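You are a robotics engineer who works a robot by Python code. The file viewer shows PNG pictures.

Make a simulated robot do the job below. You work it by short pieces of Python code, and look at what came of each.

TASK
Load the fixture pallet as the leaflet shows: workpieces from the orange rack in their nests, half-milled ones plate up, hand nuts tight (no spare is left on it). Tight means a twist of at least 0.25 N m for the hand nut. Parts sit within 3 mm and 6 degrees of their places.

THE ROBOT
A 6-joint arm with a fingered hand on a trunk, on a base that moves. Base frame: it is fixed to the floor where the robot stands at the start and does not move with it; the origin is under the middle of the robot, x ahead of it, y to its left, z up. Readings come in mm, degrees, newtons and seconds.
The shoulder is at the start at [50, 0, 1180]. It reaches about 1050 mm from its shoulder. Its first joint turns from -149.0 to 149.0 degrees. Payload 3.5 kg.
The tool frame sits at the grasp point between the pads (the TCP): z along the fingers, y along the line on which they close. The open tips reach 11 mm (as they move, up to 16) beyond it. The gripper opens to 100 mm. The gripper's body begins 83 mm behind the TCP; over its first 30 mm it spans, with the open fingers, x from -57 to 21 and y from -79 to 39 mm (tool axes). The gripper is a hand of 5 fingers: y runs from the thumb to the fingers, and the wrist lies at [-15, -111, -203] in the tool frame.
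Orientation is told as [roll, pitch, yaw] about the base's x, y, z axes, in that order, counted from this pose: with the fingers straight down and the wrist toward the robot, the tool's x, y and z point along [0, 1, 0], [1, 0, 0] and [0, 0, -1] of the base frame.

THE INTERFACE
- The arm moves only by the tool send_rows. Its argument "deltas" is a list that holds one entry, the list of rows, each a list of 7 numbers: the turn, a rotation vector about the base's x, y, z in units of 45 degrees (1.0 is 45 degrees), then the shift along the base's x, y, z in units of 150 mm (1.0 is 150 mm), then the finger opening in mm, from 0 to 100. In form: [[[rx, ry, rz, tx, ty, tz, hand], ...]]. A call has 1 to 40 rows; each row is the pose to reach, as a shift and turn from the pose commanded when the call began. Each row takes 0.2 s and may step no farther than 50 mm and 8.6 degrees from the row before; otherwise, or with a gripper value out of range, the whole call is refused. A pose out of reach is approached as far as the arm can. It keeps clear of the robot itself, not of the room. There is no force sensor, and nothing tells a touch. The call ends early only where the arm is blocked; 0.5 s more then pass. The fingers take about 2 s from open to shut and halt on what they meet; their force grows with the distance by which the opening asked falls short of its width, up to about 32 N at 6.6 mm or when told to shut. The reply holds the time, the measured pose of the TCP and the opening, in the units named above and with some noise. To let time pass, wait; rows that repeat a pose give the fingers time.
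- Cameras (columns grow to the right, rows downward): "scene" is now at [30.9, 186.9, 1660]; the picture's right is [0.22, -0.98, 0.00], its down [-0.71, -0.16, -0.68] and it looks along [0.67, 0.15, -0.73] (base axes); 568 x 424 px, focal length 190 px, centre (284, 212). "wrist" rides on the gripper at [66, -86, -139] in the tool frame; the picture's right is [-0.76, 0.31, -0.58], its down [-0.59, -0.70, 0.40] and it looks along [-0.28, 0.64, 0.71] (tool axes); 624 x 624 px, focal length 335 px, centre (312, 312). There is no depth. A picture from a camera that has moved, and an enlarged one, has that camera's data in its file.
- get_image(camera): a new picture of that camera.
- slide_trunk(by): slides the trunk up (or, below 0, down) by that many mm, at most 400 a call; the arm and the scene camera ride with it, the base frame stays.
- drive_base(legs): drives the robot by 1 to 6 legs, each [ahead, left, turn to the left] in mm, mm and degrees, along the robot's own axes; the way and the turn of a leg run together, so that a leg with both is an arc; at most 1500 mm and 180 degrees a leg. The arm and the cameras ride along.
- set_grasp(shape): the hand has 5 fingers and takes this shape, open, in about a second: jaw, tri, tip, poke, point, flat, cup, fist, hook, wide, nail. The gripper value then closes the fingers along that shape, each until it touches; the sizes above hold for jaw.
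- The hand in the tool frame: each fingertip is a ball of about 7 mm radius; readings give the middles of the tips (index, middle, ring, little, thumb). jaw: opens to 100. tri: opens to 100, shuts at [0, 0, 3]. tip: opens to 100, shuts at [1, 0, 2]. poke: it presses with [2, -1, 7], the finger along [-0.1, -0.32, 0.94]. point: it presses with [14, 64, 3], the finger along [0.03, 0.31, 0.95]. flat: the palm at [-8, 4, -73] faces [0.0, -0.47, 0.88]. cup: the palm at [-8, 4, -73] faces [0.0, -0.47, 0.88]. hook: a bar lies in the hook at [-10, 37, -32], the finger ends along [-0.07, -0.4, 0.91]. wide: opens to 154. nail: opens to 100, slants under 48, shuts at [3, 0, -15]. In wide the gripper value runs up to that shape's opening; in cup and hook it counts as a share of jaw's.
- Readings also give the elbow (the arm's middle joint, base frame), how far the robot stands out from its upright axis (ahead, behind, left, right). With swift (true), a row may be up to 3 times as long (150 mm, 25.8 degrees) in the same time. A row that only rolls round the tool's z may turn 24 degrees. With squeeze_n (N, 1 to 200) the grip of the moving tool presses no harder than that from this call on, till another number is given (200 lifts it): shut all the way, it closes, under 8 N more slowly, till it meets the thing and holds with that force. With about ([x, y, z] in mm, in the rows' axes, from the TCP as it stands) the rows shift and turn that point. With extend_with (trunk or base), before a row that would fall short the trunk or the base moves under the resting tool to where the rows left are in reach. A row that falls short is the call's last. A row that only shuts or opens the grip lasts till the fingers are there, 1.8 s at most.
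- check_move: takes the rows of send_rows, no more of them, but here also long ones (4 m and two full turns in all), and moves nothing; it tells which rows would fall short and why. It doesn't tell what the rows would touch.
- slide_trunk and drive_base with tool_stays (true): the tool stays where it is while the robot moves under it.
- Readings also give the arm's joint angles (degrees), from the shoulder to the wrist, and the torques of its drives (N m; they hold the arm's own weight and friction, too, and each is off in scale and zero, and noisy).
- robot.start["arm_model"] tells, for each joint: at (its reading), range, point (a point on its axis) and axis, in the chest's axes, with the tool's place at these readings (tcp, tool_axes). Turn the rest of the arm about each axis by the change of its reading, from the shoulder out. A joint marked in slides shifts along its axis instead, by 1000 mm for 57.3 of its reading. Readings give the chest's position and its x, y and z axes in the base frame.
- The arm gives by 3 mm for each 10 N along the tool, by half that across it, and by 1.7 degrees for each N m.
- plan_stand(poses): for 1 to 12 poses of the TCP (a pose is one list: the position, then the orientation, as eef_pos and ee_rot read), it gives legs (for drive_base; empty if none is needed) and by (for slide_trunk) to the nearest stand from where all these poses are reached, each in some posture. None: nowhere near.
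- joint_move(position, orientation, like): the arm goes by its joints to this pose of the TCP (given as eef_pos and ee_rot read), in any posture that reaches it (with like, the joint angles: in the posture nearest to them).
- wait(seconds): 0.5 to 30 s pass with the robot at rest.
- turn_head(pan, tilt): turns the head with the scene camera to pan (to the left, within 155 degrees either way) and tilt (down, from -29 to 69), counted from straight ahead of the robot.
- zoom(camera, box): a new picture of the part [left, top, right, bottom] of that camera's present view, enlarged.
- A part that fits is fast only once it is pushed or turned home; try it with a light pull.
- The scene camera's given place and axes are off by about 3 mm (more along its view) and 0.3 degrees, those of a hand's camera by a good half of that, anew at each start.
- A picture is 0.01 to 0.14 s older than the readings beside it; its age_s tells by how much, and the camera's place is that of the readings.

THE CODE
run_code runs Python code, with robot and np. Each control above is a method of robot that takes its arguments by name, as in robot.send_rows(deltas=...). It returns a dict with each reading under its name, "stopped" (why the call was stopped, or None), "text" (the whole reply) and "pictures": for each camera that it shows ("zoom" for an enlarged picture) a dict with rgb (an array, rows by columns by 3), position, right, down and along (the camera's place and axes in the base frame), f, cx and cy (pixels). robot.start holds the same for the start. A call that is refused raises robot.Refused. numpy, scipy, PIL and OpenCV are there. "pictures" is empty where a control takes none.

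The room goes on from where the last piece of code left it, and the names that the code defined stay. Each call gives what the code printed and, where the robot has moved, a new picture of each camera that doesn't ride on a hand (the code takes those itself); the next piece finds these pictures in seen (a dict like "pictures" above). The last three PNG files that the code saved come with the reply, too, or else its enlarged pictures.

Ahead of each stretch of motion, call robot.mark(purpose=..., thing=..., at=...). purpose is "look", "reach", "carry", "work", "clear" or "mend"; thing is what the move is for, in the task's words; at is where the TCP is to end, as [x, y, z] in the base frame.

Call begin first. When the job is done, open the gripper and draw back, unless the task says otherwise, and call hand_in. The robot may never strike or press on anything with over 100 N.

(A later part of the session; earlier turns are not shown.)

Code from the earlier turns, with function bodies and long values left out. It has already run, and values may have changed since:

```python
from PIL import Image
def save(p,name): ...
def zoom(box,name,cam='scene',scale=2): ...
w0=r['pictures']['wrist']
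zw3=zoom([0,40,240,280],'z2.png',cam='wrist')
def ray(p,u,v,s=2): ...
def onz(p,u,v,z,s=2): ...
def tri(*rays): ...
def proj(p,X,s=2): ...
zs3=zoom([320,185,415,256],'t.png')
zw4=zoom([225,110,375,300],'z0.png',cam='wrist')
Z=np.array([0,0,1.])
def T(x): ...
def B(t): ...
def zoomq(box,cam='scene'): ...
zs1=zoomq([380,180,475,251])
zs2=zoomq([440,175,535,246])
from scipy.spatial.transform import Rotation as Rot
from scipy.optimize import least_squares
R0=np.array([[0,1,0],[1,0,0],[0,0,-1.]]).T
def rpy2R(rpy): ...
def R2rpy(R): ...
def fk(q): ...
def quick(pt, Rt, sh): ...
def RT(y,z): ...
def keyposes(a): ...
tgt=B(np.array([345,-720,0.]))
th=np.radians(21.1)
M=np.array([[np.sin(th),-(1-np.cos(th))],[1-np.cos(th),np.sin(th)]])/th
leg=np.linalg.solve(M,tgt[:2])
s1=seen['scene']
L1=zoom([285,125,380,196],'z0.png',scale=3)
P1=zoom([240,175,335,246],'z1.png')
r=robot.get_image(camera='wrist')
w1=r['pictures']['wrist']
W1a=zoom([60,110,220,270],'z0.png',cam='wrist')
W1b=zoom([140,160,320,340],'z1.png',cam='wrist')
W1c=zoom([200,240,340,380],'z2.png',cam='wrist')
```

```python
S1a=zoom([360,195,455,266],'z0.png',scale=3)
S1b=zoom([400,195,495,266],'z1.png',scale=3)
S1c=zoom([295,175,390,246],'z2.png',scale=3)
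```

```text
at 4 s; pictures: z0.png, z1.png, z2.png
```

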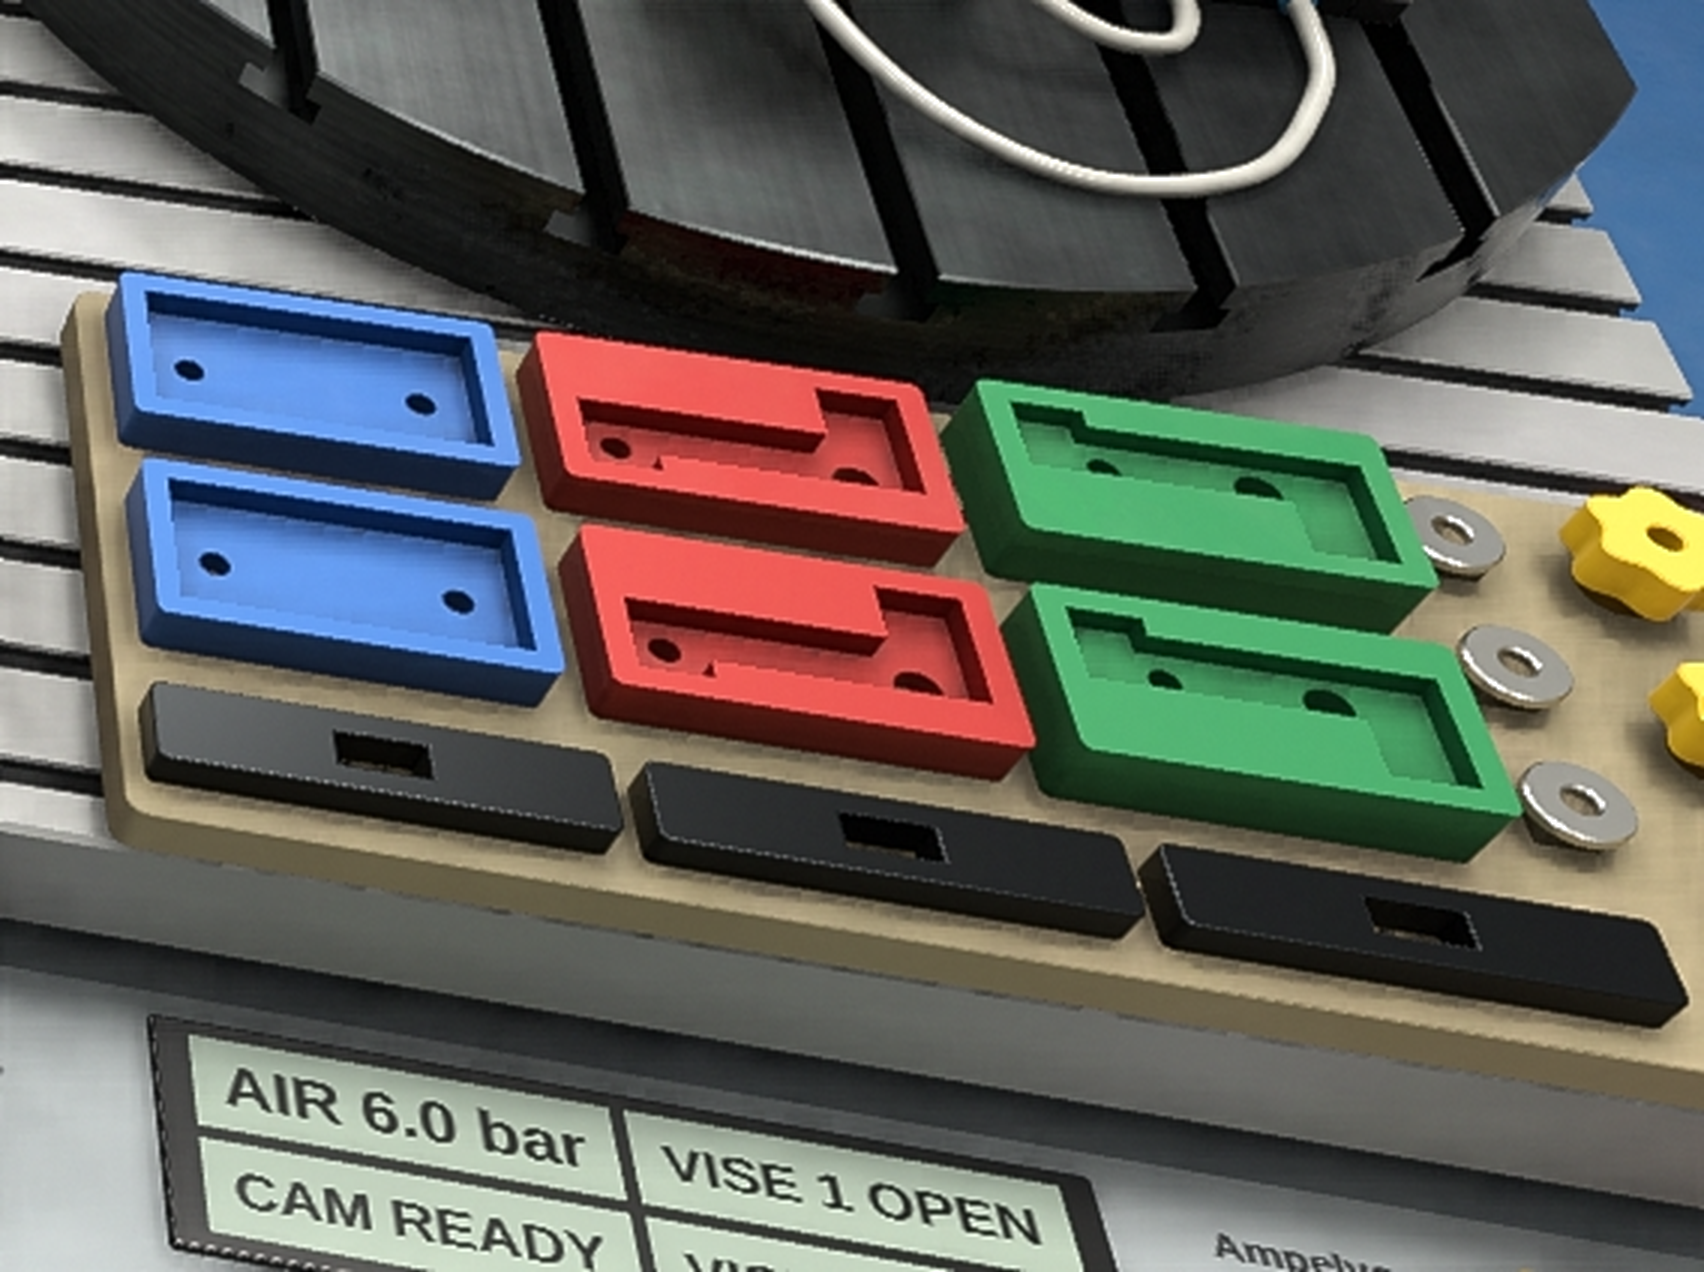

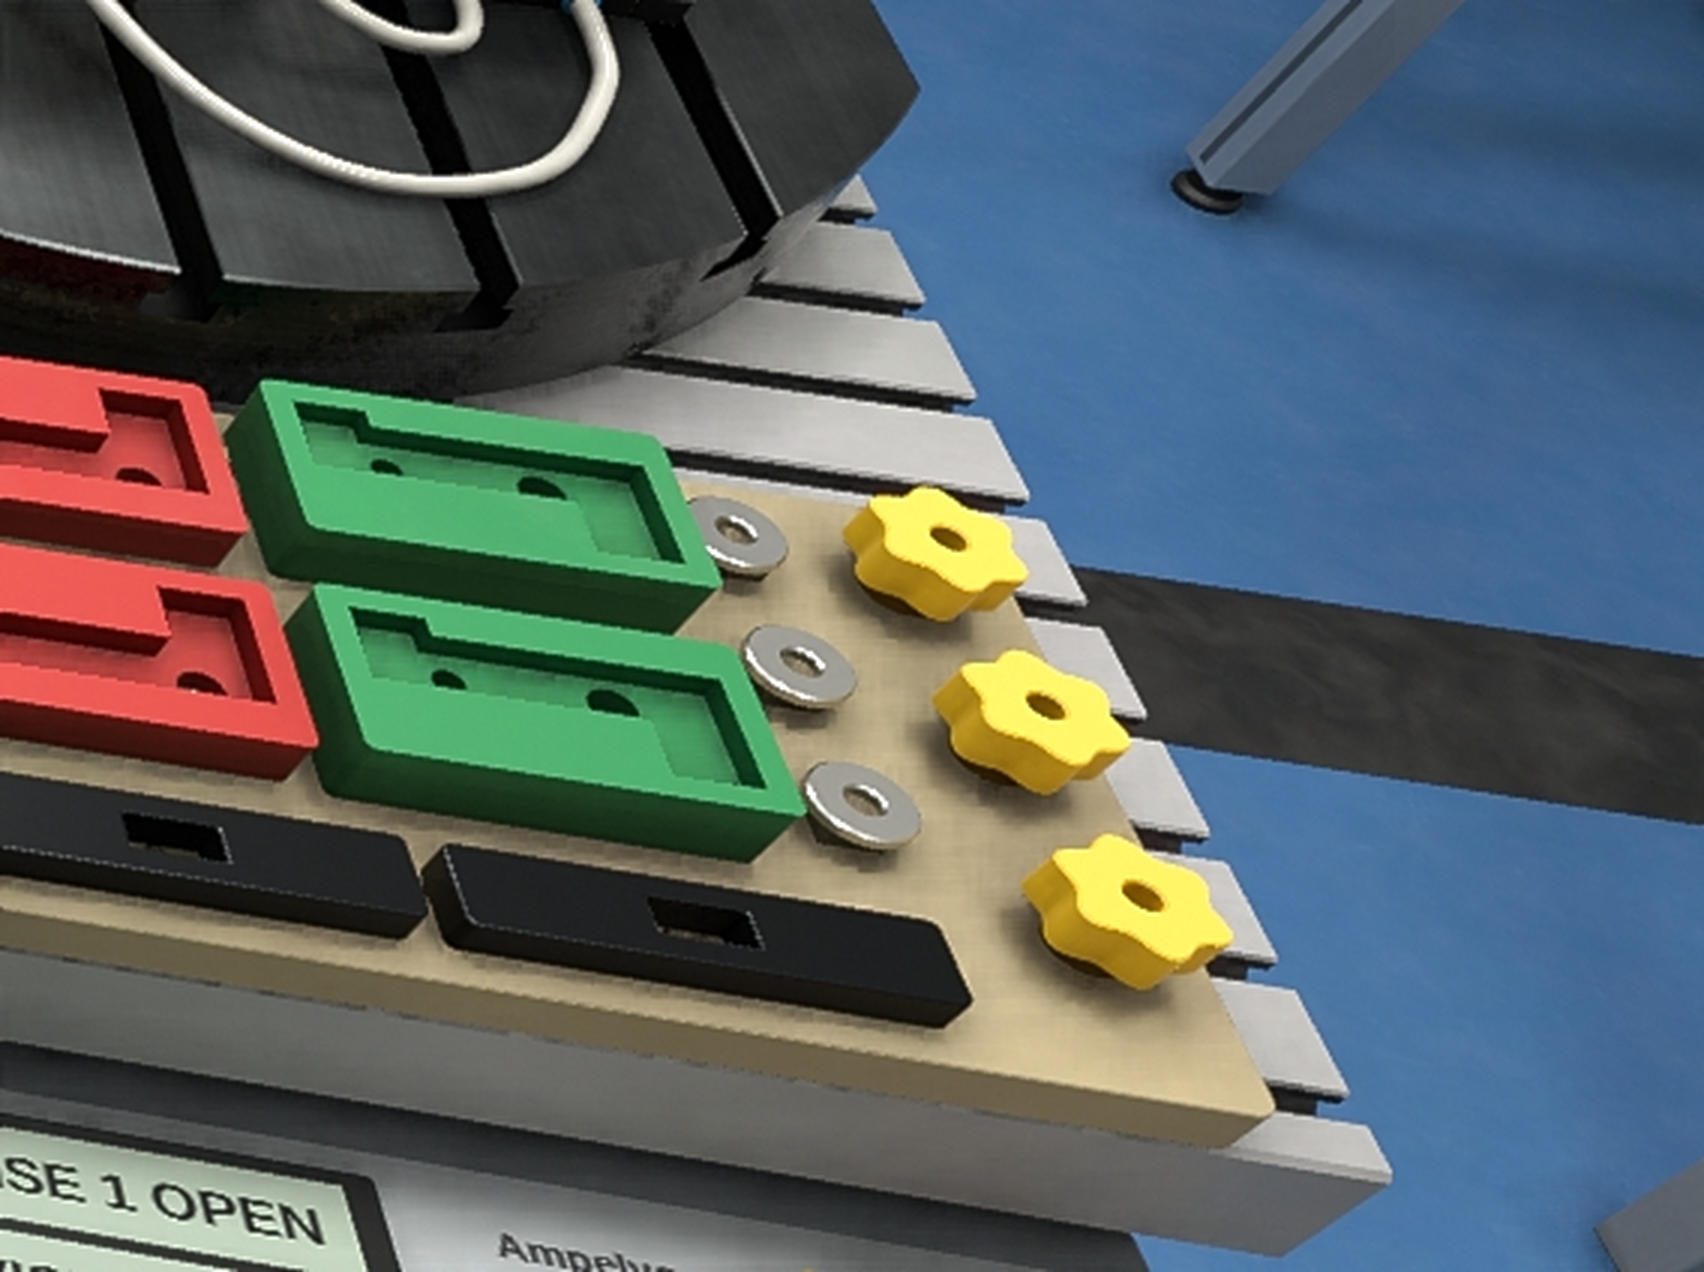

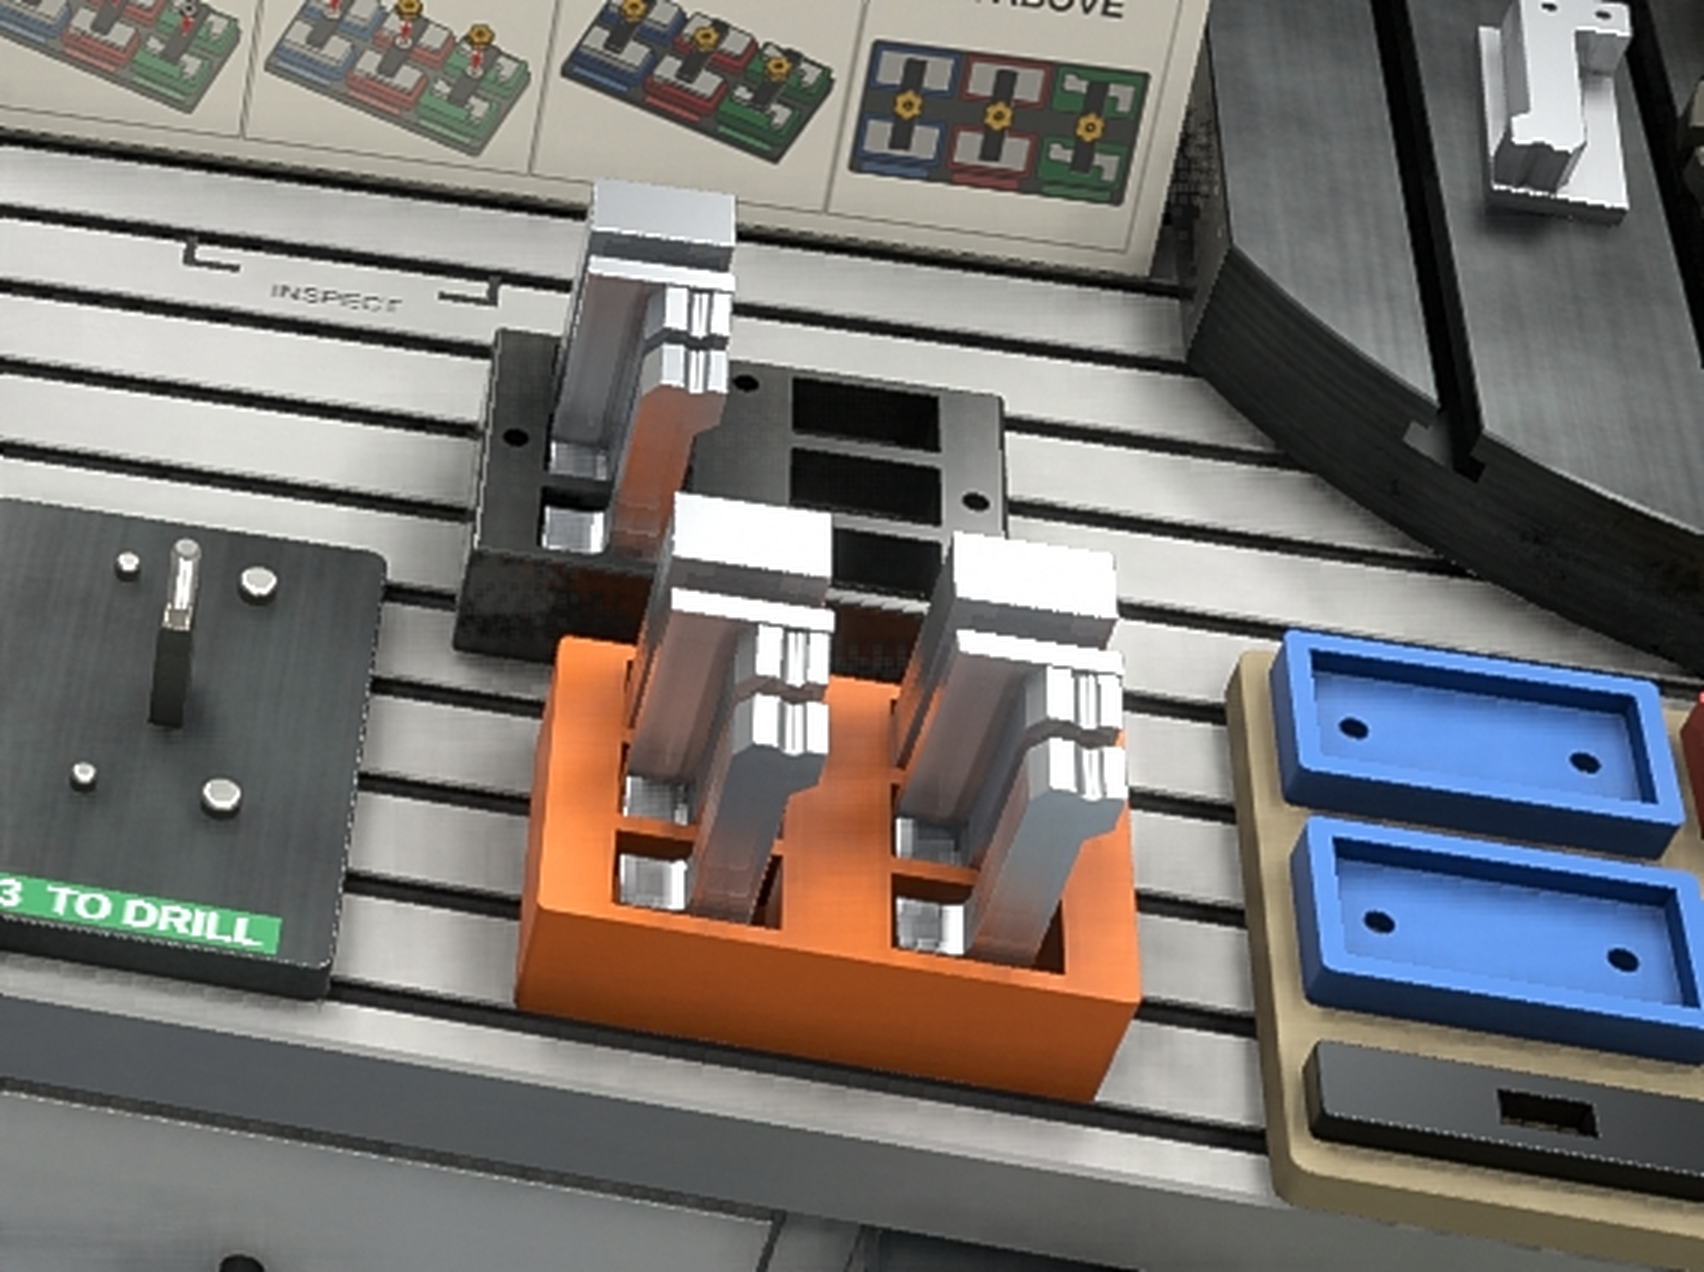

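```python
def camR(p): 
    M=np.stack([p['right'],p['down'],p['along']],1); u_,s_,vt=np.linalg.svd(M); return u_@vt
def kind(p): return 'wrist' if p['rgb'].shape[0]==624 and p['rgb'].shape[1]==624 else 'scene'
CAL={'wrist':np.zeros(6),'scene':np.zeros(6)}
def campose(p,cal=None):
    c=(cal or CAL)[p.get('cam') or kind(p)]; R=camR(p)
    return np.array(p['position'],float)+R@c[:3], R@Rot.from_rotvec(np.radians(c[3:])).as_matrix()
def ray(p,u,v,s=2,cal=None):
    o,R=campose(p,cal); d=R@np.array([(u/s-p['cx'])/p['f'],(v/s-p['cy'])/p['f'],1]); return o,d/np.linalg.norm(d)
def proj(p,X,s=2,cal=None):
    o,R=campose(p,cal); Y=(np.asarray(X,float)-o)@R
    return np.stack([Y[...,0]/Y[...,2]*p['f']+p['cx'],Y[...,1]/Y[...,2]*p['f']+p['cy']],-1)*s
OBS=[]
def add(p,s,d,sig=0.6):
    for k,(u,v) in d.items(): OBS.append((k,p,u/s,v/s,sig))
add(zs3,2,{'pbBL':(228,404),'prBL':(479,382),'pbFL':(307,565),'pbFR':(455,544),'prFL':(571,540),'prFR':(716,519),'pgBL':(729,327),'pgBR':(812,316),'pgFL':(835,478),'pgFR':(923,466),'st1':(374,379),'st2':(636,344),'st3':(889,312),
 'lgTR':(1025,538),'lgTL':(835,565),'lrTL':(578,603),'lrTR':(772,574),'lbTR':(512,612),'lbTL':(313,641)})
add(zw3,2,{'pbBR':(276,307),'prBL':(477,424),'prBR':(726,548),'pbFR':(135,513),'prFL':(363,631),'prFR':(642,751),'pgBL':(940,625),'pgBR':(1064,688),'pgFL':(881,823),'pgFR':(1017,884),'st1':(31,99),'st2':(601,398),'st3':(1040,630),
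 'lgTR':(1063,1020),'lgTL':(766,898),'lrTL':(277,697),'lrTR':(655,850),'lbTR':(130,636)},0.9)
add(P1,2,{'pbBL':(246,311),'pbBR':(377,329),'prBL':(474,353),'prBR':(609,373),'pgBL':(742,374),'pgBR':(829,386),'pbFL':(189,443),'pbFR':(327,464),'prFL':(429,491),'prFR':(571,513),'pgFL':(713,514),'pgFR':(804,528),'st1':(276,294),'st2':(524,327),'st3':(781,366),
 'lgTR':(844,611),'lgTL':(647,581),'lrTL':(392,540),'lrTR':(583,569),'lbTR':(329,529),'lbTL':(146,500)})
# tray: pocket corners (top) and holes
add(W1a,2,{'bF_BL':(330,277),'bF_FL':(150,375),'bF_BR':(785,631),'bF_FR':(643,745),'bB_BL':(596,130),'bB_FL':(450,211),'bB_BR':(998,461),'bB_FR':(879,555),
 'bF_h1':(308,417),'bF_h2':(638,667),'bB_h1':(579,256),'bB_h2':(869,490),'rF_a':(851,777),'rF_b':(776,845),'rF_h1':(869,874),'rB_a':(1060,592),'rB_b':(999,649),'rB_h1':(1075,682),'rF_c':(1156,1012),'rF_d':(1201,961),'rF_f':(1210,1136),
 'c1_BL':(197,644),'c1_FL':(149,676),'c1_BR':(340,743),'c1_FR':(291,778)})
add(W1b,2,{'rF_e':(595,573),'rB_c':(617,392),'rB_d':(663,339),'rB_e':(736,399),'rB_f':(672,476),'gF_a':(686,629),'gF_b':(753,682),'gF_e':(985,886),'gF_f':(929,988),'gB_a':(836,457),'gB_b':(896,508),'gB_e':(1104,699),'gB_f':(1059,785),
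 'c2_BL':(218,657),'c2_FL':(185,692),'c2_BR':(321,731),'c2_FR':(295,766),'c3_BL':(724,1025),'c3_FL':(701,1062),'c3_BR':(813,1088),'c3_FR':(794,1124)})
add(W1c,2,{'n1':(979,888),'n2':(1074,651),'w1':(793,648),'w2':(874,479),'w3':(944,321)})
add(S1a,3,{'bF_BL':(171,480),'bF_FL':(181,596),'bF_BR':(503,526),'bF_FR':(534,650),'bB_BL':(146,291),'bB_FL':(154,394),'bB_BR':(463,333),'bB_FR':(490,445),
 'bF_h1':(214,563),'bF_h2':(458,601),'bB_h1':(188,370),'bB_h2':(421,403),'rF_a':(624,598),'rF_h1':(664,650),'rB_a':(578,397),'rB_h1':(615,447),'rF_c':(887,637),'rF_d':(875,586),'rF_e':(960,597),'rF_f':(991,703),
 'rB_c':(826,434),'rB_d':(816,387),'rB_e':(897,398),'rB_f':(925,493),'gF_a':(1064,607),'gF_b':(1141,619),'gF_e':(1437,680),'gF_f':(1484,789),'gB_a':(1006,402),'gB_b':(1080,411),'gB_e':(1359,465),'gB_f':(1401,564),
 'c1_BL':(334,732),'c1_FL':(338,764),'c1_BR':(428,747),'c1_FR':(434,780),'c2_BL':(838,813),'c2_FL':(848,847),'c2_BR':(938,828),'c2_FR':(949,863),'c3_BL':(1365,896),'c3_FL':(1380,932),'c3_BR':(1466,912),'c3_FR':(1481,948)})
add(S1b,3,{'n1':(1144,895),'n2':(1045,705),'n3':(949,537),'w1':(865,799),'w2':(803,660),'w3':(737,530)})
add(zs2,2,{'n1':(1000,393),'n2':(868,303),'n3':(745,223),'w1':(826,382),'w2':(730,312),'bF_h2':(265,442),'bB_h2':(139,328),'rF_a':(353,415),'rF_c':(483,399),'rF_d':(447,365),'rF_e':(492,359),'rF_f':(563,419),'rB_a':(222,302),'rB_c':(349,289),'rB_d':(316,257),'rB_e':(358,253),'rB_f':(421,305),
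 'gF_a':(549,351),'gF_b':(590,346),'gF_e':(730,341),'gF_f':(803,393),'gB_a':(413,238),'gB_b':(454,233),'gB_e':(590,226),'gB_f':(654,275),'bF_BR':(263,394),'bF_FR':(341,459),'bB_BR':(137,282),'bB_FR':(207,342)},0.8)
# rack
add(zs1,2,{'blL_BL':(475,253),'blL_BR':(570,241),'blL_FR':(607,277),'blL_FL':(512,290),'blR_BL':(634,232),'blR_BR':(728,220),'blR_FR':(768,259),'blR_FL':(678,273),'plL_BL':(539,315),'plR_BL':(704,293),'plL_BR':(633,303),'plR_BR':(797,282)},0.8)
add(zw4,2,{'blL_BL':(545,471),'blL_BR':(682,546),'blL_FL':(540,545),'blR_BL':(784,608),'blR_BR':(904,675),'blR_FR':(905,742),'blR_FL':(783,675),'plL_BL':(541,578),'plR_BL':(787,712),'plL_BR':(684,654)},0.9)
add(S1c,3,{'blL_BL':(676,492),'blL_BR':(831,515),'blL_FR':(830,580),'blL_FL':(673,557),'blR_BL':(954,532),'blR_BR':(1113,555),'blR_FR':(1116,621),'blR_FL':(954,598),'plL_BL':(673,589),'plL_BR':(833,613),'plR_BL':(957,630),'plR_BR':(1121,655)},0.8)
PT={}
def BA(verbose=True):
    global CAL
    names=[k for k in dict.fromkeys(o[0] for o in OBS) if sum(o[0]==k for o in OBS)>=2]
    ob=[o for o in OBS if o[0] in names]
    X0=np.array([tri(*[ray(o[1],o[2],o[3],1) for o in ob if o[0]==k])[0] for k in names])
    idx=np.array([names.index(o[0]) for o in ob]); Rs=np.array([camR(o[1]) for o in ob]); Ps=np.array([o[1]['position'] for o in ob]); isw=np.array([kind(o[1])=='wrist' for o in ob])
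    f=np.array([o[1]['f'] for o in ob]); c=np.array([[o[1]['cx'],o[1]['cy']] for o in ob]); uv=np.array([o[2:4] for o in ob]); sg=np.array([o[4] for o in ob])
    def rs(x):
        X=x[12:].reshape(-1,3)[idx]; Y=np.einsum('nij,ni->nj',Rs,X-Ps)
        out=np.zeros((len(ob),2))
        for m,cc in ((isw,x[:6]),(~isw,x[6:12])):
            Q=(Y[m]-cc[:3])@Rot.from_rotvec(np.radians(cc[3:])).as_matrix(); out[m]=Q[:,:2]/Q[:,2:]*f[m,None]+c[m]-uv[m]
        return out
    def fun(x): return np.concatenate([(rs(x)/sg[:,None]).ravel(),x[:3]/1.8,x[3:6]/0.18,x[6:9]/np.array([3,3,5]),x[9:12]/0.3])
    s=least_squares(fun,np.concatenate([CAL['wrist'],CAL['scene'],X0.ravel()]),loss='soft_l1',f_scale=2)
    CAL={'wrist':s.x[:6],'scene':s.x[6:12]}
    for i,k in enumerate(names): PT[k]=s.x[12+3*i:15+3*i]
    e=rs(s.x); cov=np.linalg.inv(s.jac.T@s.jac)
    if verbose:
        print(CAL,'sd',np.sqrt(np.diag(cov))[:12],'rms',np.sqrt((e**2).mean()))
        for o,ee in zip(ob,e):
            if np.abs(ee).max()>2.5*o[4]: print('out',o[0],kind(o[1]),ee)
BA()
for k,x in PT.items(): print(k,T(x),end='; ')
```

```text
{'wrist': array([-0.06,  0.85, -0.41,  0.21, -0.02, -0.11]), 'scene': array([-0.89, -1.92,  2.03,  0.31, -0.16,  0.25])} sd [1.53 1.64 1.62 0.12 0.11 0.07 1.93 1.85 2.05 0.07 0.05 0.05] rms 0.6430365600025194
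out st1 wrist [-0.69  2.44]
out bF_BR scene [0.73 1.57]
out bB_BR scene [0.52 1.64]
out rF_e scene [0.08 1.58]
out rB_c scene [-0.22  5.59]
out rB_c scene [0.06 2.12]
out gF_e scene [ 0.35 -2.37]
pbBL [-146.75   49.03  920.57]; prBL [-34.44  44.64 921.04]; pbFL [-145.33  -39.2   920.74]; pbFR [-81.23 -37.51 920.34]; prFL [-33.29 -42.62 920.04]; prFR [ 30.3  -41.89 920.44]; pgBL [ 88.93  58.33 921.11]; pgBR [128.93  59.11 921.04]; pgFL [ 90.39 -28.96 920.14]; pgFR [130.14 -28.74 920.38]; st1 [-113.6     5.76  979.1 ]; st2 [ -1.65   6.77 979.96]; st3 [110.08   8.06 979.16]; lgTR [152.77 -68.59 917.41]; lgTL [ 69.3  -69.07 916.3 ]; lrTL [-42.23 -70.37 916.11]; lrTR [ 41.43 -69.31 917.01]; lbTR [-70.6  -70.74 916.55]; lbTL [-154.58  -72.3   916.16]; pbBR [-82.39  50.36 921.17]; prBR [ 29.95  41.21 925.5 ]; bF_BL [436.82  12.39 931.2 ]; bF_FL [436.73 -29.   929.89]; bF_BR [526.49  16.3  928.41]; bF_FR [527.54 -26.76 928.88]; bB_BL [435.28  86.53 931.15]; bB_FL [435.15  45.89 929.36]; bB_BR [525.28  90.42 928.62]; bB_FR [526.05  47.3  928.87]; bF_h1 [449.76  -7.72 921.18]; bF_h2 [513.88  -6.54 921.02]; bB_h1 [448.54  66.32 921.45]; bB_h2 [512.8   67.09 921.5 ]; rF_a [553.7   -3.42 929.74]; rF_h1 [566.08 -11.73 920.77]; rB_a [552.51  70.4  930.15]; rB_h1 [564.89  62.15 921.11]; rF_c [620.62  -2.06 929.04]; rF_d [620.42  15.93 929.18]; rF_f [642.95 -19.18 929.74]; c1_BL [473.87 -64.44 925.9 ]; c1_FL [473.95 -74.73 925.43]; c1_BR [497.88 -62.77 925.  ]; c1_FR [498.01 -74.05 924.89]; rF_e [642.45  15.91 929.34]; rB_c [619.55  68.44 926.93]; rB_d [619.42  89.62 929.76]; rB_e [641.12  89.53 930.03]; rB_f [641.47  54.24 930.  ]; gF_a [665.41  14.26 934.83]; gF_b [683.98  13.26 936.  ]; gF_e [754.36   9.32 934.86]; gF_f [754.96 -25.56 934.63]; gB_a [668.08  91.   934.83]; gB_b [686.78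  89.49 936.29]; gB_e [756.74  84.99 935.92]; gB_f [757.85  50.99 934.91]; c2_BL [598.42 -61.76 925.  ]; c2_FL [598.65 -73.02 924.91]; c2_BR [622.13 -61.7  925.6 ]; c2_FR [622.93 -71.85 924.85]; c3_BL [722.03 -61.06 926.21]; c3_FL [722.17 -72.32 926.39]; c3_BR [745.56 -60.26 925.94]; c3_FR [746.12 -70.55 925.48]; n1 [834.64 -42.17 936.4 ]; n2 [833.46  17.48 936.47]; w1 [786.92 -15.09 925.  ]; w2 [785.86  30.54 925.32]; w3 [783.39  76.04 926.06]; n3 [829.48  74.61 936.84]; blL_BL [ 240.25   25.6  1012.05]; blL_BR [ 280.68   24.13 1013.88]; blL_FR [ 282.24    1.71 1011.61]; blL_FL [ 241.55    2.47 1010.12]; blR_BL [ 314.71   27.57 1010.83]; blR_BR [ 355.28   26.22 1012.47]; blR_FR [ 355.73    2.71 1011.23]; blR_FL [ 314.12    1.48 1011.61]; plL_BL [ 241.07  -12.75 1012.85]; plR_BL [ 314.62  -11.96 1012.7 ]; plL_BR [ 282.46  -12.49 1013.04]; plR_BR [ 356.51  -12.03 1012.21];
at 4 s; pictures: none, as the robot has not moved
```

```python
d=(PT['st3']-PT['st1'])+(PT['pgFR']-PT['pbFL'])*0+(PT['lgTR']-PT['lbTL'])
ang=np.degrees(np.arctan2(d[0],-d[1])); print(ang)
a=np.radians(ang); O=np.array([*((PT['st1']+PT['st2']+PT['st3'])/3)[:2],0]); U=np.array([np.sin(a),-np.cos(a),0]); V=np.array([np.cos(a),np.sin(a),0])
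RB=np.stack([U,V,Z],1)  # table -> base
for k,x in PT.items(): print(k,T(x).round(1),end='; ')
MR=R0.T@camR(w0); MP=np.array([66,-86,-139.])
LOG=[]
def wpic():
    return robot.get_image(camera='wrist')['pictures']['wrist']
def tcp_of(p):
    R=camR(p)@MR.T; return T(p['position']-R@MP), RB.T@R
def now(): return tcp_of(wpic())
CMD={}
CMD['p'],CMD['R']=now(); CMD['g']=100.
def rv(R): return Rot.from_matrix(R).as_rotvec()
def RV(v): return Rot.from_rotvec(v).as_matrix()
def Rz(d): return RV([0,0,np.radians(d)])
def Ru(d): return RV([np.radians(d),0,0])
def Rv(d): return RV([0,np.radians(d),0])
DN=RT([0,1,0],[0,0,-1])
def rows_of(poses):
    out=[]
    for p,R,g in poses:
        out.append([float(x) for x in np.concatenate([np.degrees(RB@rv(R@CMD['R'].T))/45,RB@(p-CMD['p'])/150,[g]])])
    return out
def path(wps,step=40,astep=7.5,blend=25,ease=True):
    """wps: (p,R,g[,step]) ; polyline with rounded corners, sampled in rows"""
    P=[(CMD['p'],CMD['R'],CMD['g'],step)]
    for w in wps:
        P.append((np.array(w[0],float) if w[0] is not None else P[-1][0], w[1] if w[1] is not None else P[-1][1], w[2] if w[2] is not None else P[-1][2], w[3] if len(w)>3 else step))
    fine=[];
    for A_,B_ in zip(P[:-1],P[1:]):
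        r_=rv(B_[1]@A_[1].T); n=max(np.linalg.norm(B_[0]-A_[0])/B_[3],np.degrees(np.linalg.norm(r_))/astep,abs(B_[2]-A_[2])/12,0.05)
        m=max(2,int(np.ceil(n*20)))
        for t in np.arange(1,m+1)/m: fine.append((A_[0]+(B_[0]-A_[0])*t,RV(r_*t)@A_[1],A_[2]+(B_[2]-A_[2])*t,n/m))
    s=np.cumsum([f[3] for f in fine]); S=s[-1]
    if ease and S>2.5:
        n=int(np.ceil(S+1.0)); w=np.ones(n); w[0]=0.55; w[-1]=0.45; ts=np.cumsum(w)/w.sum()*S
    else:
        n=max(1,int(np.ceil(S-1e-6))); ts=np.arange(1,n+1)/n*S
    return [fine[min(len(fine)-1,int(np.searchsorted(s,t-1e-9)))][:3] for t in ts[:-1]]+[fine[-1][:3]]
LAST={}
def send(poses,quiet=False,**kw):
    global LAST
    while poses:
        ch=poses[:40]
        # keep each call's turn under 180 degrees
        for i,(p,R,g) in enumerate(ch):
            if np.degrees(np.linalg.norm(rv(R@CMD['R'].T)))>170: ch=ch[:i]; break
        poses=poses[len(ch):]
        r=robot.send_rows(deltas=[rows_of(ch)],**kw); LAST=r
        CMD['p'],CMD['R'],CMD['g']=ch[-1]
        if r['stopped']:
            print('STOPPED',r['text']); break
    p,R=now(); LOG.append((r,p,R))
    if not quiet: print('at',p,'err',p-CMD['p'],'rot err',np.degrees(rv(R@CMD['R'].T)),'gap',r['finger_gap'],'q',r['joint angles'],'tq',r['joint torques'],'t',r['clock'])
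    return r
def go(wps,quiet=False,step=40,astep=7.5,ease=True,**kw): return send(path(wps,step=step,astep=astep,ease=ease),quiet=quiet,**kw)
def chk(wps,**k): return robot.check_move(deltas=[rows_of(path(wps,**k))])['text']
def mark(purpose,thing,at): robot.mark(purpose=purpose,thing=thing,at=[round(float(x),1) for x in B(np.array(at,float))])
print(); print(CMD)
print(chk([([503,-20,990],DN,62)]))
```

```text
21.748119658427235
pbBL [-144.5   43.8  920.6]; prBL [-32.3  38.1 921. ]; pbFL [-144.1  -44.4  920.7]; pbFR [-80.  -43.5 920.3]; prFL [-32.1 -49.1 920. ]; prFR [ 31.5 -49.1 920.4]; pgBL [ 91.2  50.4 921.1]; pgBR [131.2  50.8 921. ]; pgFL [ 91.7 -36.9 920.1]; pgFR [131.5 -37.1 920.4]; st1 [-111.9    0.2  979.1]; st2 [  0.1  -0.1 980. ]; st3 [111.8  -0.1 979.2]; lgTR [153.6 -77.2 917.4]; lgTL [ 70.2 -76.7 916.3]; lrTL [-41.4 -76.8 916.1]; lrTR [ 42.3 -76.7 917. ]; lbTR [-69.7 -76.8 916.6]; lbTL [-153.7  -77.4  916.2]; pbBR [-80.2  44.4 921.2]; prBR [ 32.1  34.  925.5]; bF_BL [438.6   0.6 931.2]; bF_FL [438.  -40.8 929.9]; bF_BR [528.3   3.5 928.4]; bF_FR [528.8 -39.6 928.9]; bB_BL [437.9  74.7 931.1]; bB_FL [437.3  34.1 929.4]; bB_BR [527.9  77.6 928.6]; bB_FR [528.2  34.5 928.9]; bF_h1 [451.3 -19.7 921.2]; bF_h2 [515.4 -19.2 921. ]; bB_h1 [450.9  54.4 921.4]; bB_h2 [515.2  54.4 921.5]; rF_a [555.3 -16.6 929.7]; rF_h1 [567.6 -25.  920.8]; rB_a [554.9  57.3 930.2]; rB_h1 [567.2  48.9 921.1]; rF_c [622.2 -16.  929. ]; rF_d [622.2   2.  929.2]; rF_f [644.3 -33.3 929.7]; c1_BL [474.8 -76.7 925.9]; c1_FL [474.7 -87.  925.4]; c1_BR [498.8 -75.3 925. ]; c1_FR [498.8 -86.6 924.9]; rF_e [644.2   1.8 929.3]; rB_c [621.9  54.5 926.9]; rB_d [622.   75.7 929.8]; rB_e [643.7  75.4 930. ]; rB_f [643.7  40.1 930. ]; gF_a [667.2  -0.1 934.8]; gF_b [685.7  -1.4 936. ]; gF_e [756.1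  -6.1 934.9]; gF_f [756.3 -41.  934.6]; gB_a [670.7  76.5 934.8]; gB_b [689.4  74.8 936.3]; gB_e [759.3  69.5 935.9]; gB_f [760.   35.5 934.9]; c2_BL [599.3 -75.4 925. ]; c2_FL [599.4 -86.7 924.9]; c2_BR [623.  -75.6 925.6]; c2_FR [623.7 -85.8 924.9]; c3_BL [722.9 -76.1 926.2]; c3_FL [722.9 -87.4 926.4]; c3_BR [746.5 -75.6 925.9]; c3_FR [746.9 -85.9 925.5]; n1 [835.8 -58.5 936.4]; n2 [835.3   1.2 936.5]; w1 [788.4 -30.9 925. ]; w2 [787.8  14.8 925.3]; w3 [785.8  60.3 926.1]; n3 [831.9  58.3 936.8]; blL_BL [ 242.2   16.  1012.1]; blL_BR [ 282.6   14.1 1013.9]; blL_FR [ 283.9   -8.4 1011.6]; blL_FL [ 243.2   -7.1 1010.1]; blR_BL [ 316.6   17.1 1010.8]; blR_BR [ 357.2   15.3 1012.5]; blR_FR [ 357.4   -8.2 1011.2]; blR_FL [ 315.8   -9.  1011.6]; plL_BL [ 242.6  -22.4 1012.9]; plR_BL [ 316.1  -22.4 1012.7]; plL_BR [ 283.9  -22.6 1013. ]; plR_BR [ 358.   -22.9 1012.2]; 
{'p': array([ 728.02, -283.16, 1195.11]), 'R': array([[-1.,  0.,  0.],
       [ 0.,  1., -0.],
       [-0., -0., -1.]]), 'g': 100.0}
every row is in reach
fingertips at the last pose, as now bent (base frame): [[960.0, -543.0, 991.0], [968.0, -558.0, 987.0], [974.0, -574.0, 991.0], [976.0, -589.0, 1012.0], [857.0, -590.0, 987.0]]
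at 4 s; pictures: scene
```

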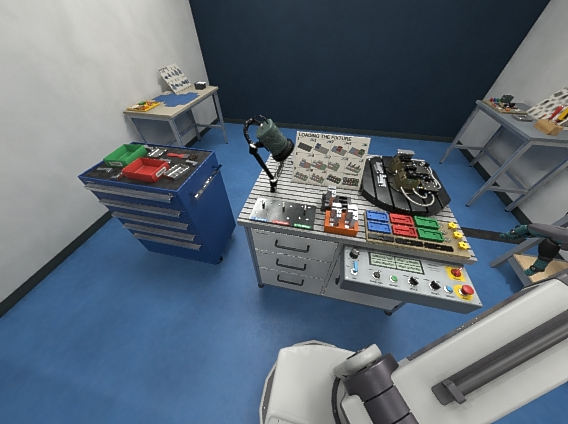

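```python
mark('reach','blue nest',[505,-19.5,924])
r=robot.set_grasp(shape='tri'); print(r['fingertips'],r['finger_gap'])
r=go([([505,-19.5,985],DN,62)])
print(r['text'])
w2=wpic(); Image.fromarray(w2['rgb']).resize((1248,1248),Image.LANCZOS).save('z0.png')
```

```text
[[7.9, 54.6, -0.2], [-9.3, 56.8, 3.2], [-24.6, -14.6, -36.2], [-35.5, -13.7, -42.4], [0.6, -57.6, 2.7]] 100.1
at [503.77 -18.49 983.87] err [-1.23  1.01 -1.13] rot err [-0.17 -0.02 -0.2 ] gap 62.2 q [17.4, 90.8, 0.0, 5.6, 12.6, -55.6, -21.3] tq [0.84, 17.16, 1.86, 0.36, 0.41, 0.38, 0.05] t 8.6
clock: 8.6
eef_pos: [912.4, -569.9, 984.5]
ee_rot: [-0.1, 0.0, 21.5]
finger_gap: 62.2
shape: tri
fingertips: [[7.5, 38.1, 4.3], [-8.5, 37.7, 4.0], [-23.1, -17.4, -40.3], [-33.1, -15.7, -47.8], [0.7, -39.2, 2.9]]
joint angles: [17.4, 90.8, 0.0, 5.6, 12.6, -55.6, -21.3]
joint torques: [0.84, 17.16, 1.86, 0.36, 0.41, 0.38, 0.05]
elbow: [714.4, -630.7, 1188.1]
joints allow a turn about the tool's z of: [140.0, -110.0]
trunk travel left (down, up): [-675.0, 35.0]
robot x, y, heading: [189.4, -687.2, 21.6]
stands out: [778.0, 310.0, 310.0, 310.0]
chest position: [191.2, -684.7, 1180.0]
chest axes: [[0.9303, 0.3668, 0.0006], [-0.3668, 0.9303, -0.0003], [-0.0007, 0.0001, 1.0]]
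head pan, tilt: [12.5, 46.9]
at 9 s; pictures: scene, z0.png
```

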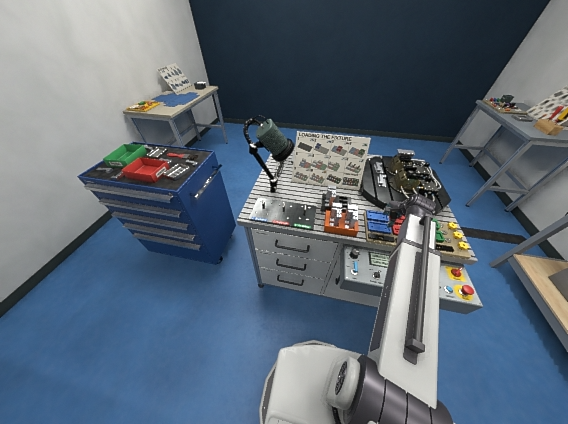

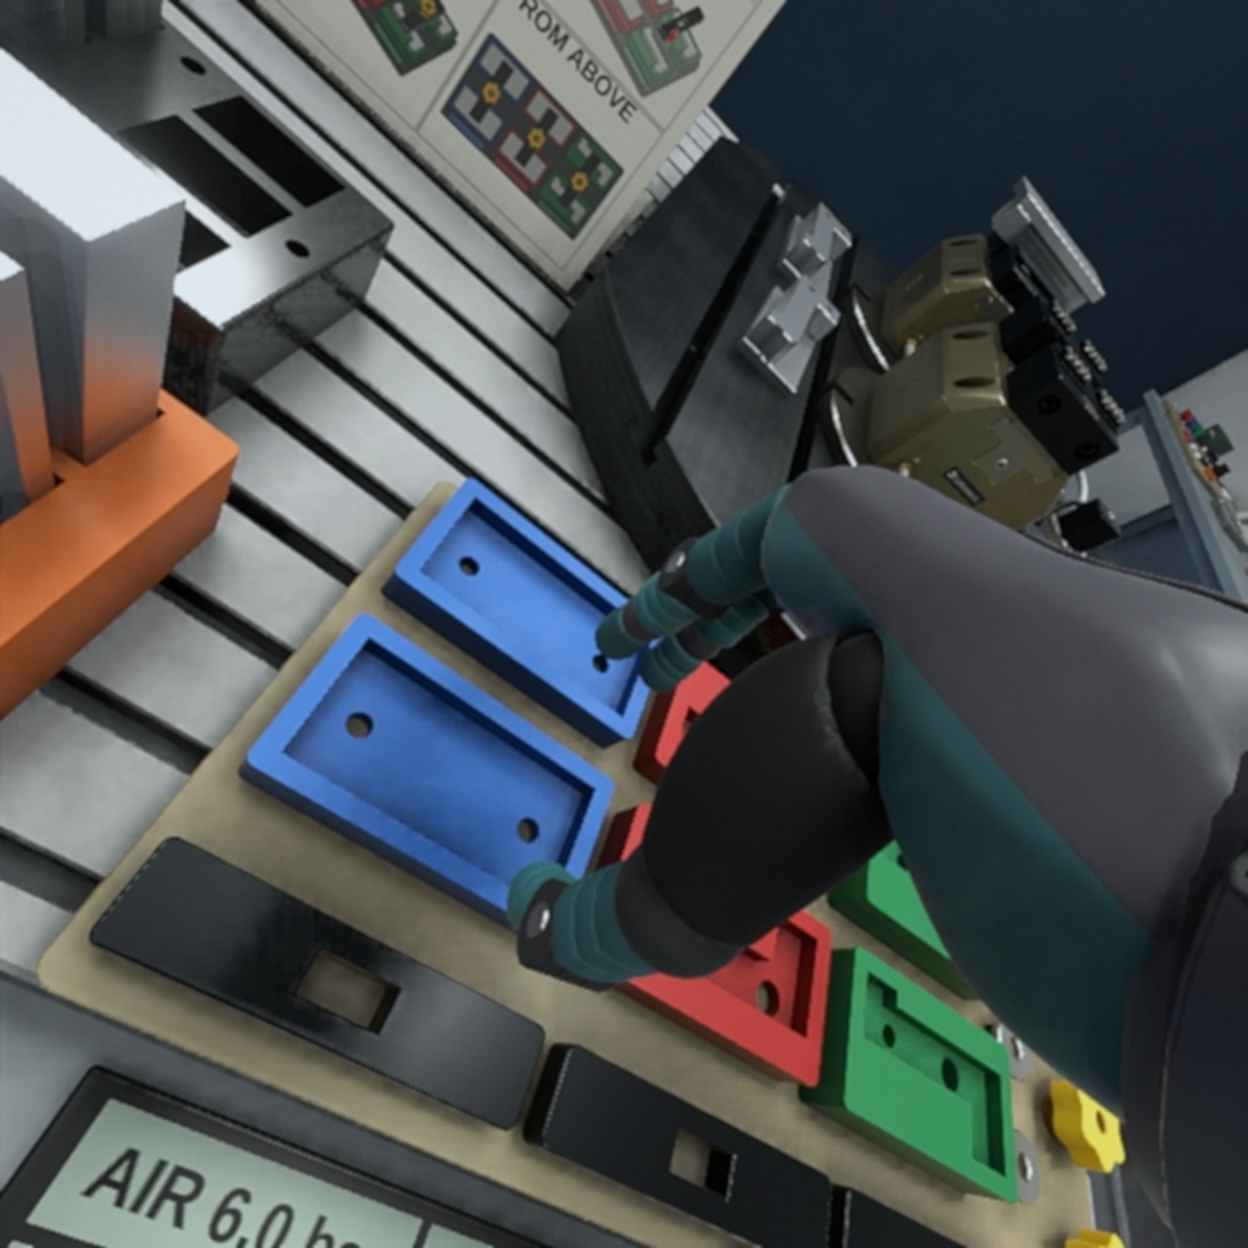

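```python
W2a=zoom([110,230,350,470],'z0.png',cam='wrist')
S2=zoom([350,170,445,241],'z1.png')
for k in ['bF_BL','bF_FL','bF_BR','bF_h1','bF_h2','bB_BL','bB_FL','bB_h1','bB_h2']: print(k,proj(W2a,PT[k]))
```

```text
bF_BL [385.47 454.58]
bF_FL [154.71 744.22]
bF_BR [969.77 837.51]
bF_h1 [357.8 676.6]
bF_h2 [799.9  951.19]
bB_BL [663.36  86.34]
bB_FL [514.17 270.89]
bB_h1 [645.92 263.5 ]
bB_h2 [990.51 520.21]
at 9 s; pictures: z0.png, z1.png
```

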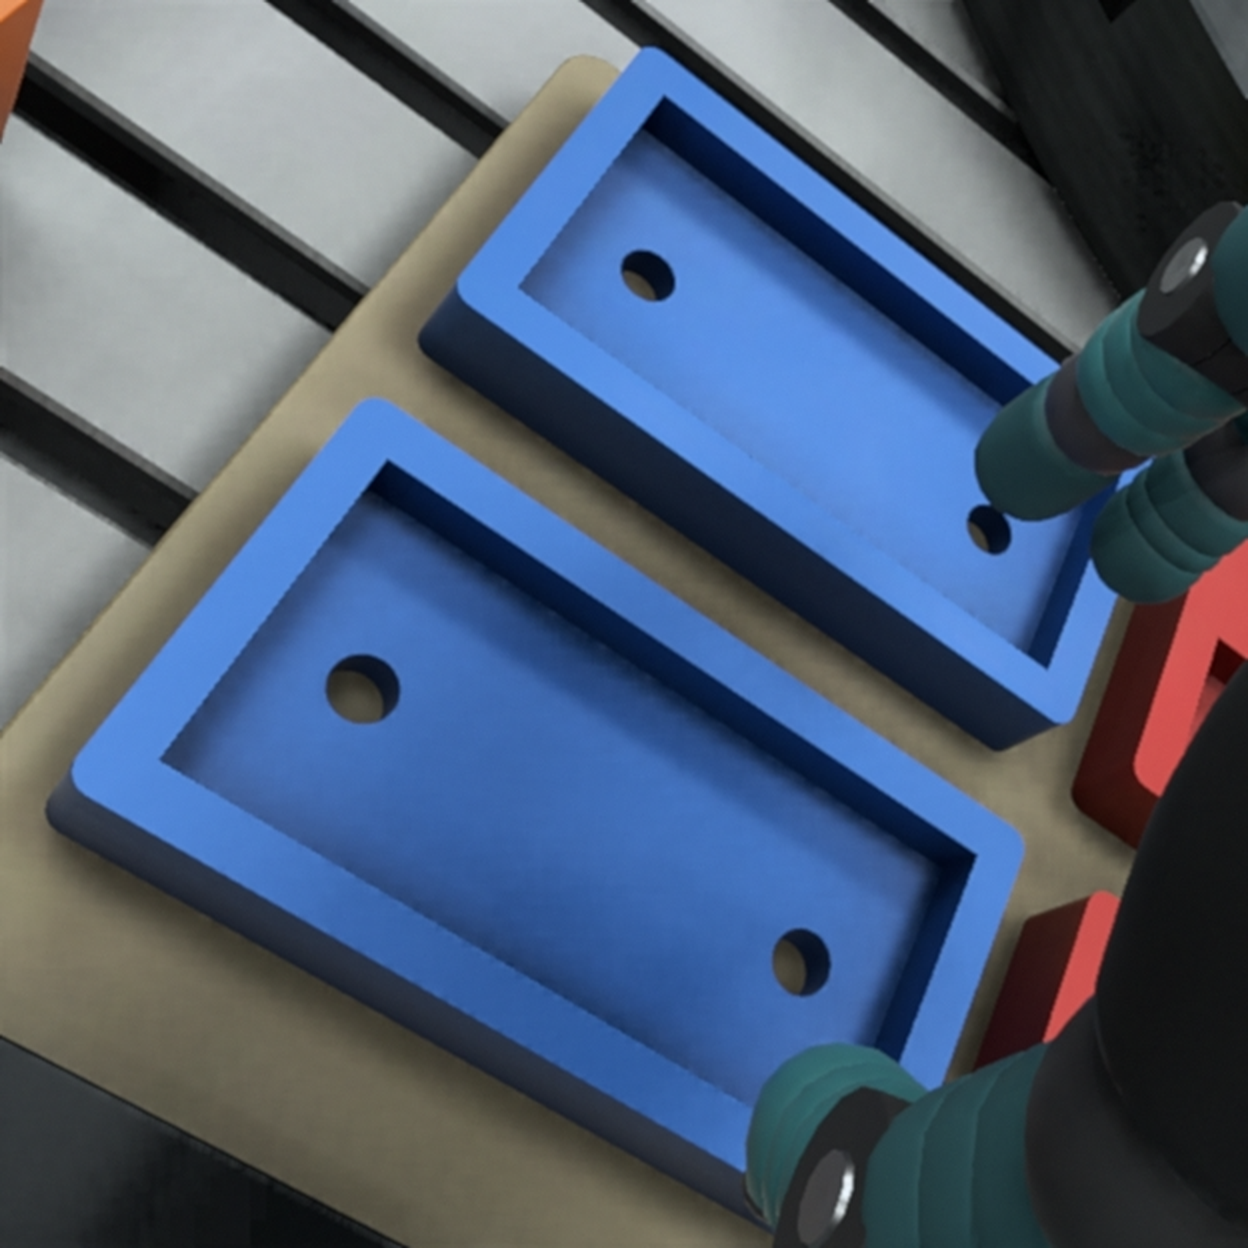

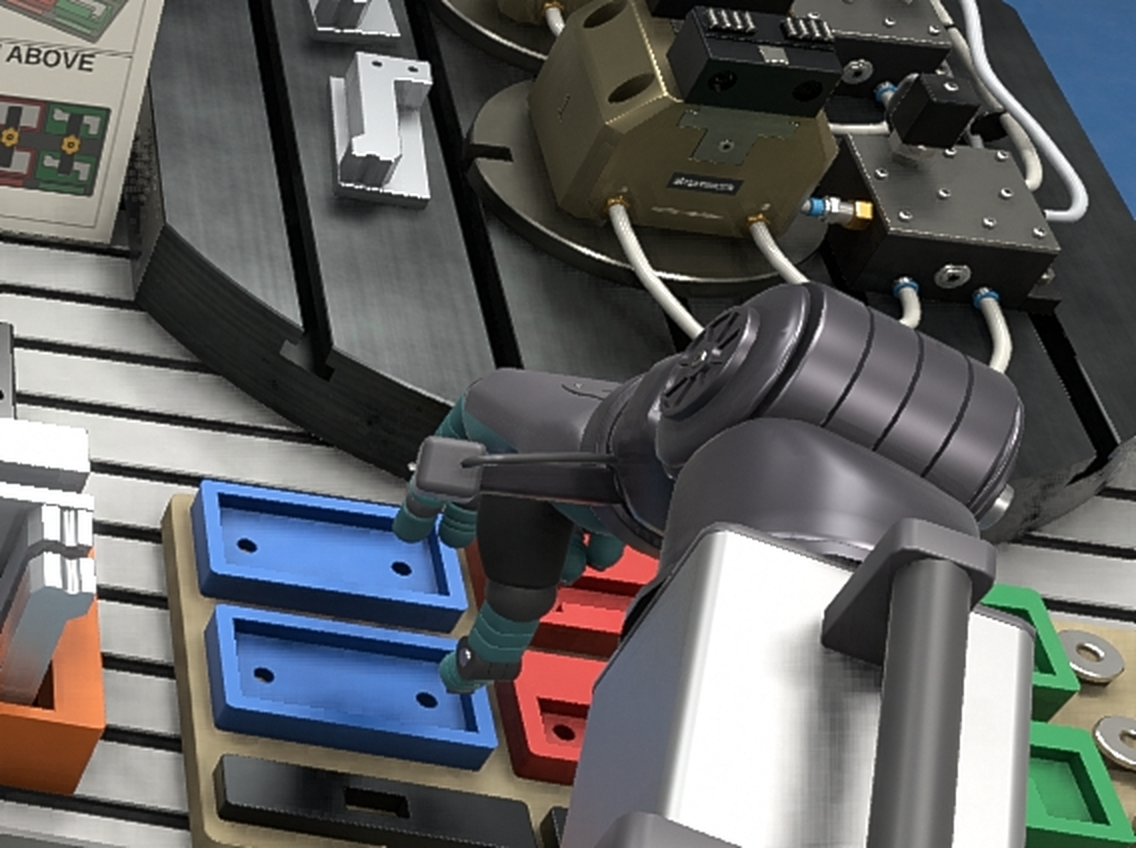

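```python
add(W2a,2,{'bF_BL':(388,459),'bF_FL':(161,761),'bF_BR':(977,855),'bF_h1':(363,689),'bF_h2':(801,962),'bB_BL':(664,95),'bB_FL':(519,288),'bB_FR':(1048,668),'bB_h1':(648,275),'bB_h2':(989,529)},1.0)
add(w2,2,{'blR_FR':(87,239),'blR_BR':(184,201),'rF_e':(807,942),'rF_f':(803,1040),'gF_a':(866,975),'gF_b':(895,989),'gF_e':(999,1070),'gF_f':(1003,1175),'c1_BL':(322,947),'c1_FL':(297,992),'c1_BR':(400,989),'c1_FR':(380,1034),'c2_BL':(677,1128),'c2_BR':(737,1155),'c2_FR':(729,1202),'w1':(1027,1172),'n2':(1102,1118)},0.6)
OBS[:]=[o for o in OBS if not(o[0]=='rB_c' and o[1] is S1a)]
BA()
for k in ['bF_BL','bF_FL','bF_BR','bF_FR','bF_h1','bF_h2','bB_BL','bB_FL','bB_BR','bB_FR','bB_h1','bB_h2','st1','st2','st3']: print(k,T(PT[k]),end='; ')
def totool(X,p):
    t,R=tcp_of(p); return (T(X)-t)@R
print()
x,res=tri(ray(W2a,826,1195),ray(S2,466,657)); print('thumb screw',totool(x,W2a),res)
x,res=tri(ray(W2a,1183,266),ray(S2,412,468)); print('index screw',totool(x,W2a),res)
x,res=tri(ray(W2a,1030,462),ray(S2,411,524)); print('index tip',totool(x,W2a),res)
x,res=tri(ray(W2a,1148,546),ray(S2,456,530)); print('mid tip',totool(x,W2a),res)
x,res=tri(ray(W2a,835,1130),ray(S2,459,674)); print('thumb tip',totool(x,W2a),res)
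print('tray bottom corners',[T(onz(W2a,u,v,z)) for u,v in [(46,812),(418,340),(1000,752)] for z in (912,914)])
```

```text
{'wrist': array([-0.15,  0.1 , -0.26, -0.07,  0.08, -0.24]), 'scene': array([ 0.66, -1.29,  1.94,  0.22, -0.17,  0.18])} sd [1.31 1.29 1.35 0.04 0.04 0.04 1.64 1.51 1.79 0.06 0.04 0.04] rms 0.6953525896714019
out st1 wrist [-0.84  2.42]
out bF_BR scene [1.71 1.76]
out bB_BR scene [0.65 1.89]
out rF_e scene [-0.15  2.02]
out rB_c scene [0.04 2.57]
out gF_b scene [-2.31 -0.42]
out gF_e scene [-0.51 -2.67]
out rF_e wrist [ 4.81 -0.65]
out rF_f wrist [ 1.78 -0.84]
out gF_a wrist [ 0.32 -1.75]
out gF_e wrist [-0.18  1.52]
out n2 wrist [-0.58  1.96]
bF_BL [439.88   1.44 928.2 ]; bF_FL [440.02 -41.44 928.36]; bF_BR [530.6    2.14 927.74]; bF_FR [530.78 -40.3  927.66]; bF_h1 [453.24 -20.05 919.4 ]; bF_h2 [517.39 -19.87 919.59]; bB_BL [439.59  75.2  928.44]; bB_FL [439.54  33.33 927.68]; bB_BR [530.    77.08 926.81]; bB_FR [530.44  33.51 927.76]; bB_h1 [452.9   54.21 919.24]; bB_h2 [517.15  54.07 919.58]; st1 [-110.2    -0.82  977.12]; st2 [  1.69  -1.19 978.23]; st3 [113.44  -1.12 977.56]; 
thumb screw [  7.53 -48.13 -14.42] [0.36 0.36]
index screw [ 13.1   50.26 -18.62] [2.5 2.5]
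index tip [12.46 30.28 -3.85] [0.11 0.11]
mid tip [-5.52 32.78 -1.86] [0.04 0.04]
thumb tip [ -0.63 -36.21   7.77] [0.25 0.25]
tray bottom corners [array([434.01, -46.82, 912.  ]), array([434.04, -47.36, 914.  ]), array([433.61,  27.76, 912.  ]), array([433.65,  26.51, 914.  ]), array([536.13,  27.17, 912.  ]), array([535.19,  25.92, 914.  ])]
at 9 s; pictures: none, as the robot has not moved
```

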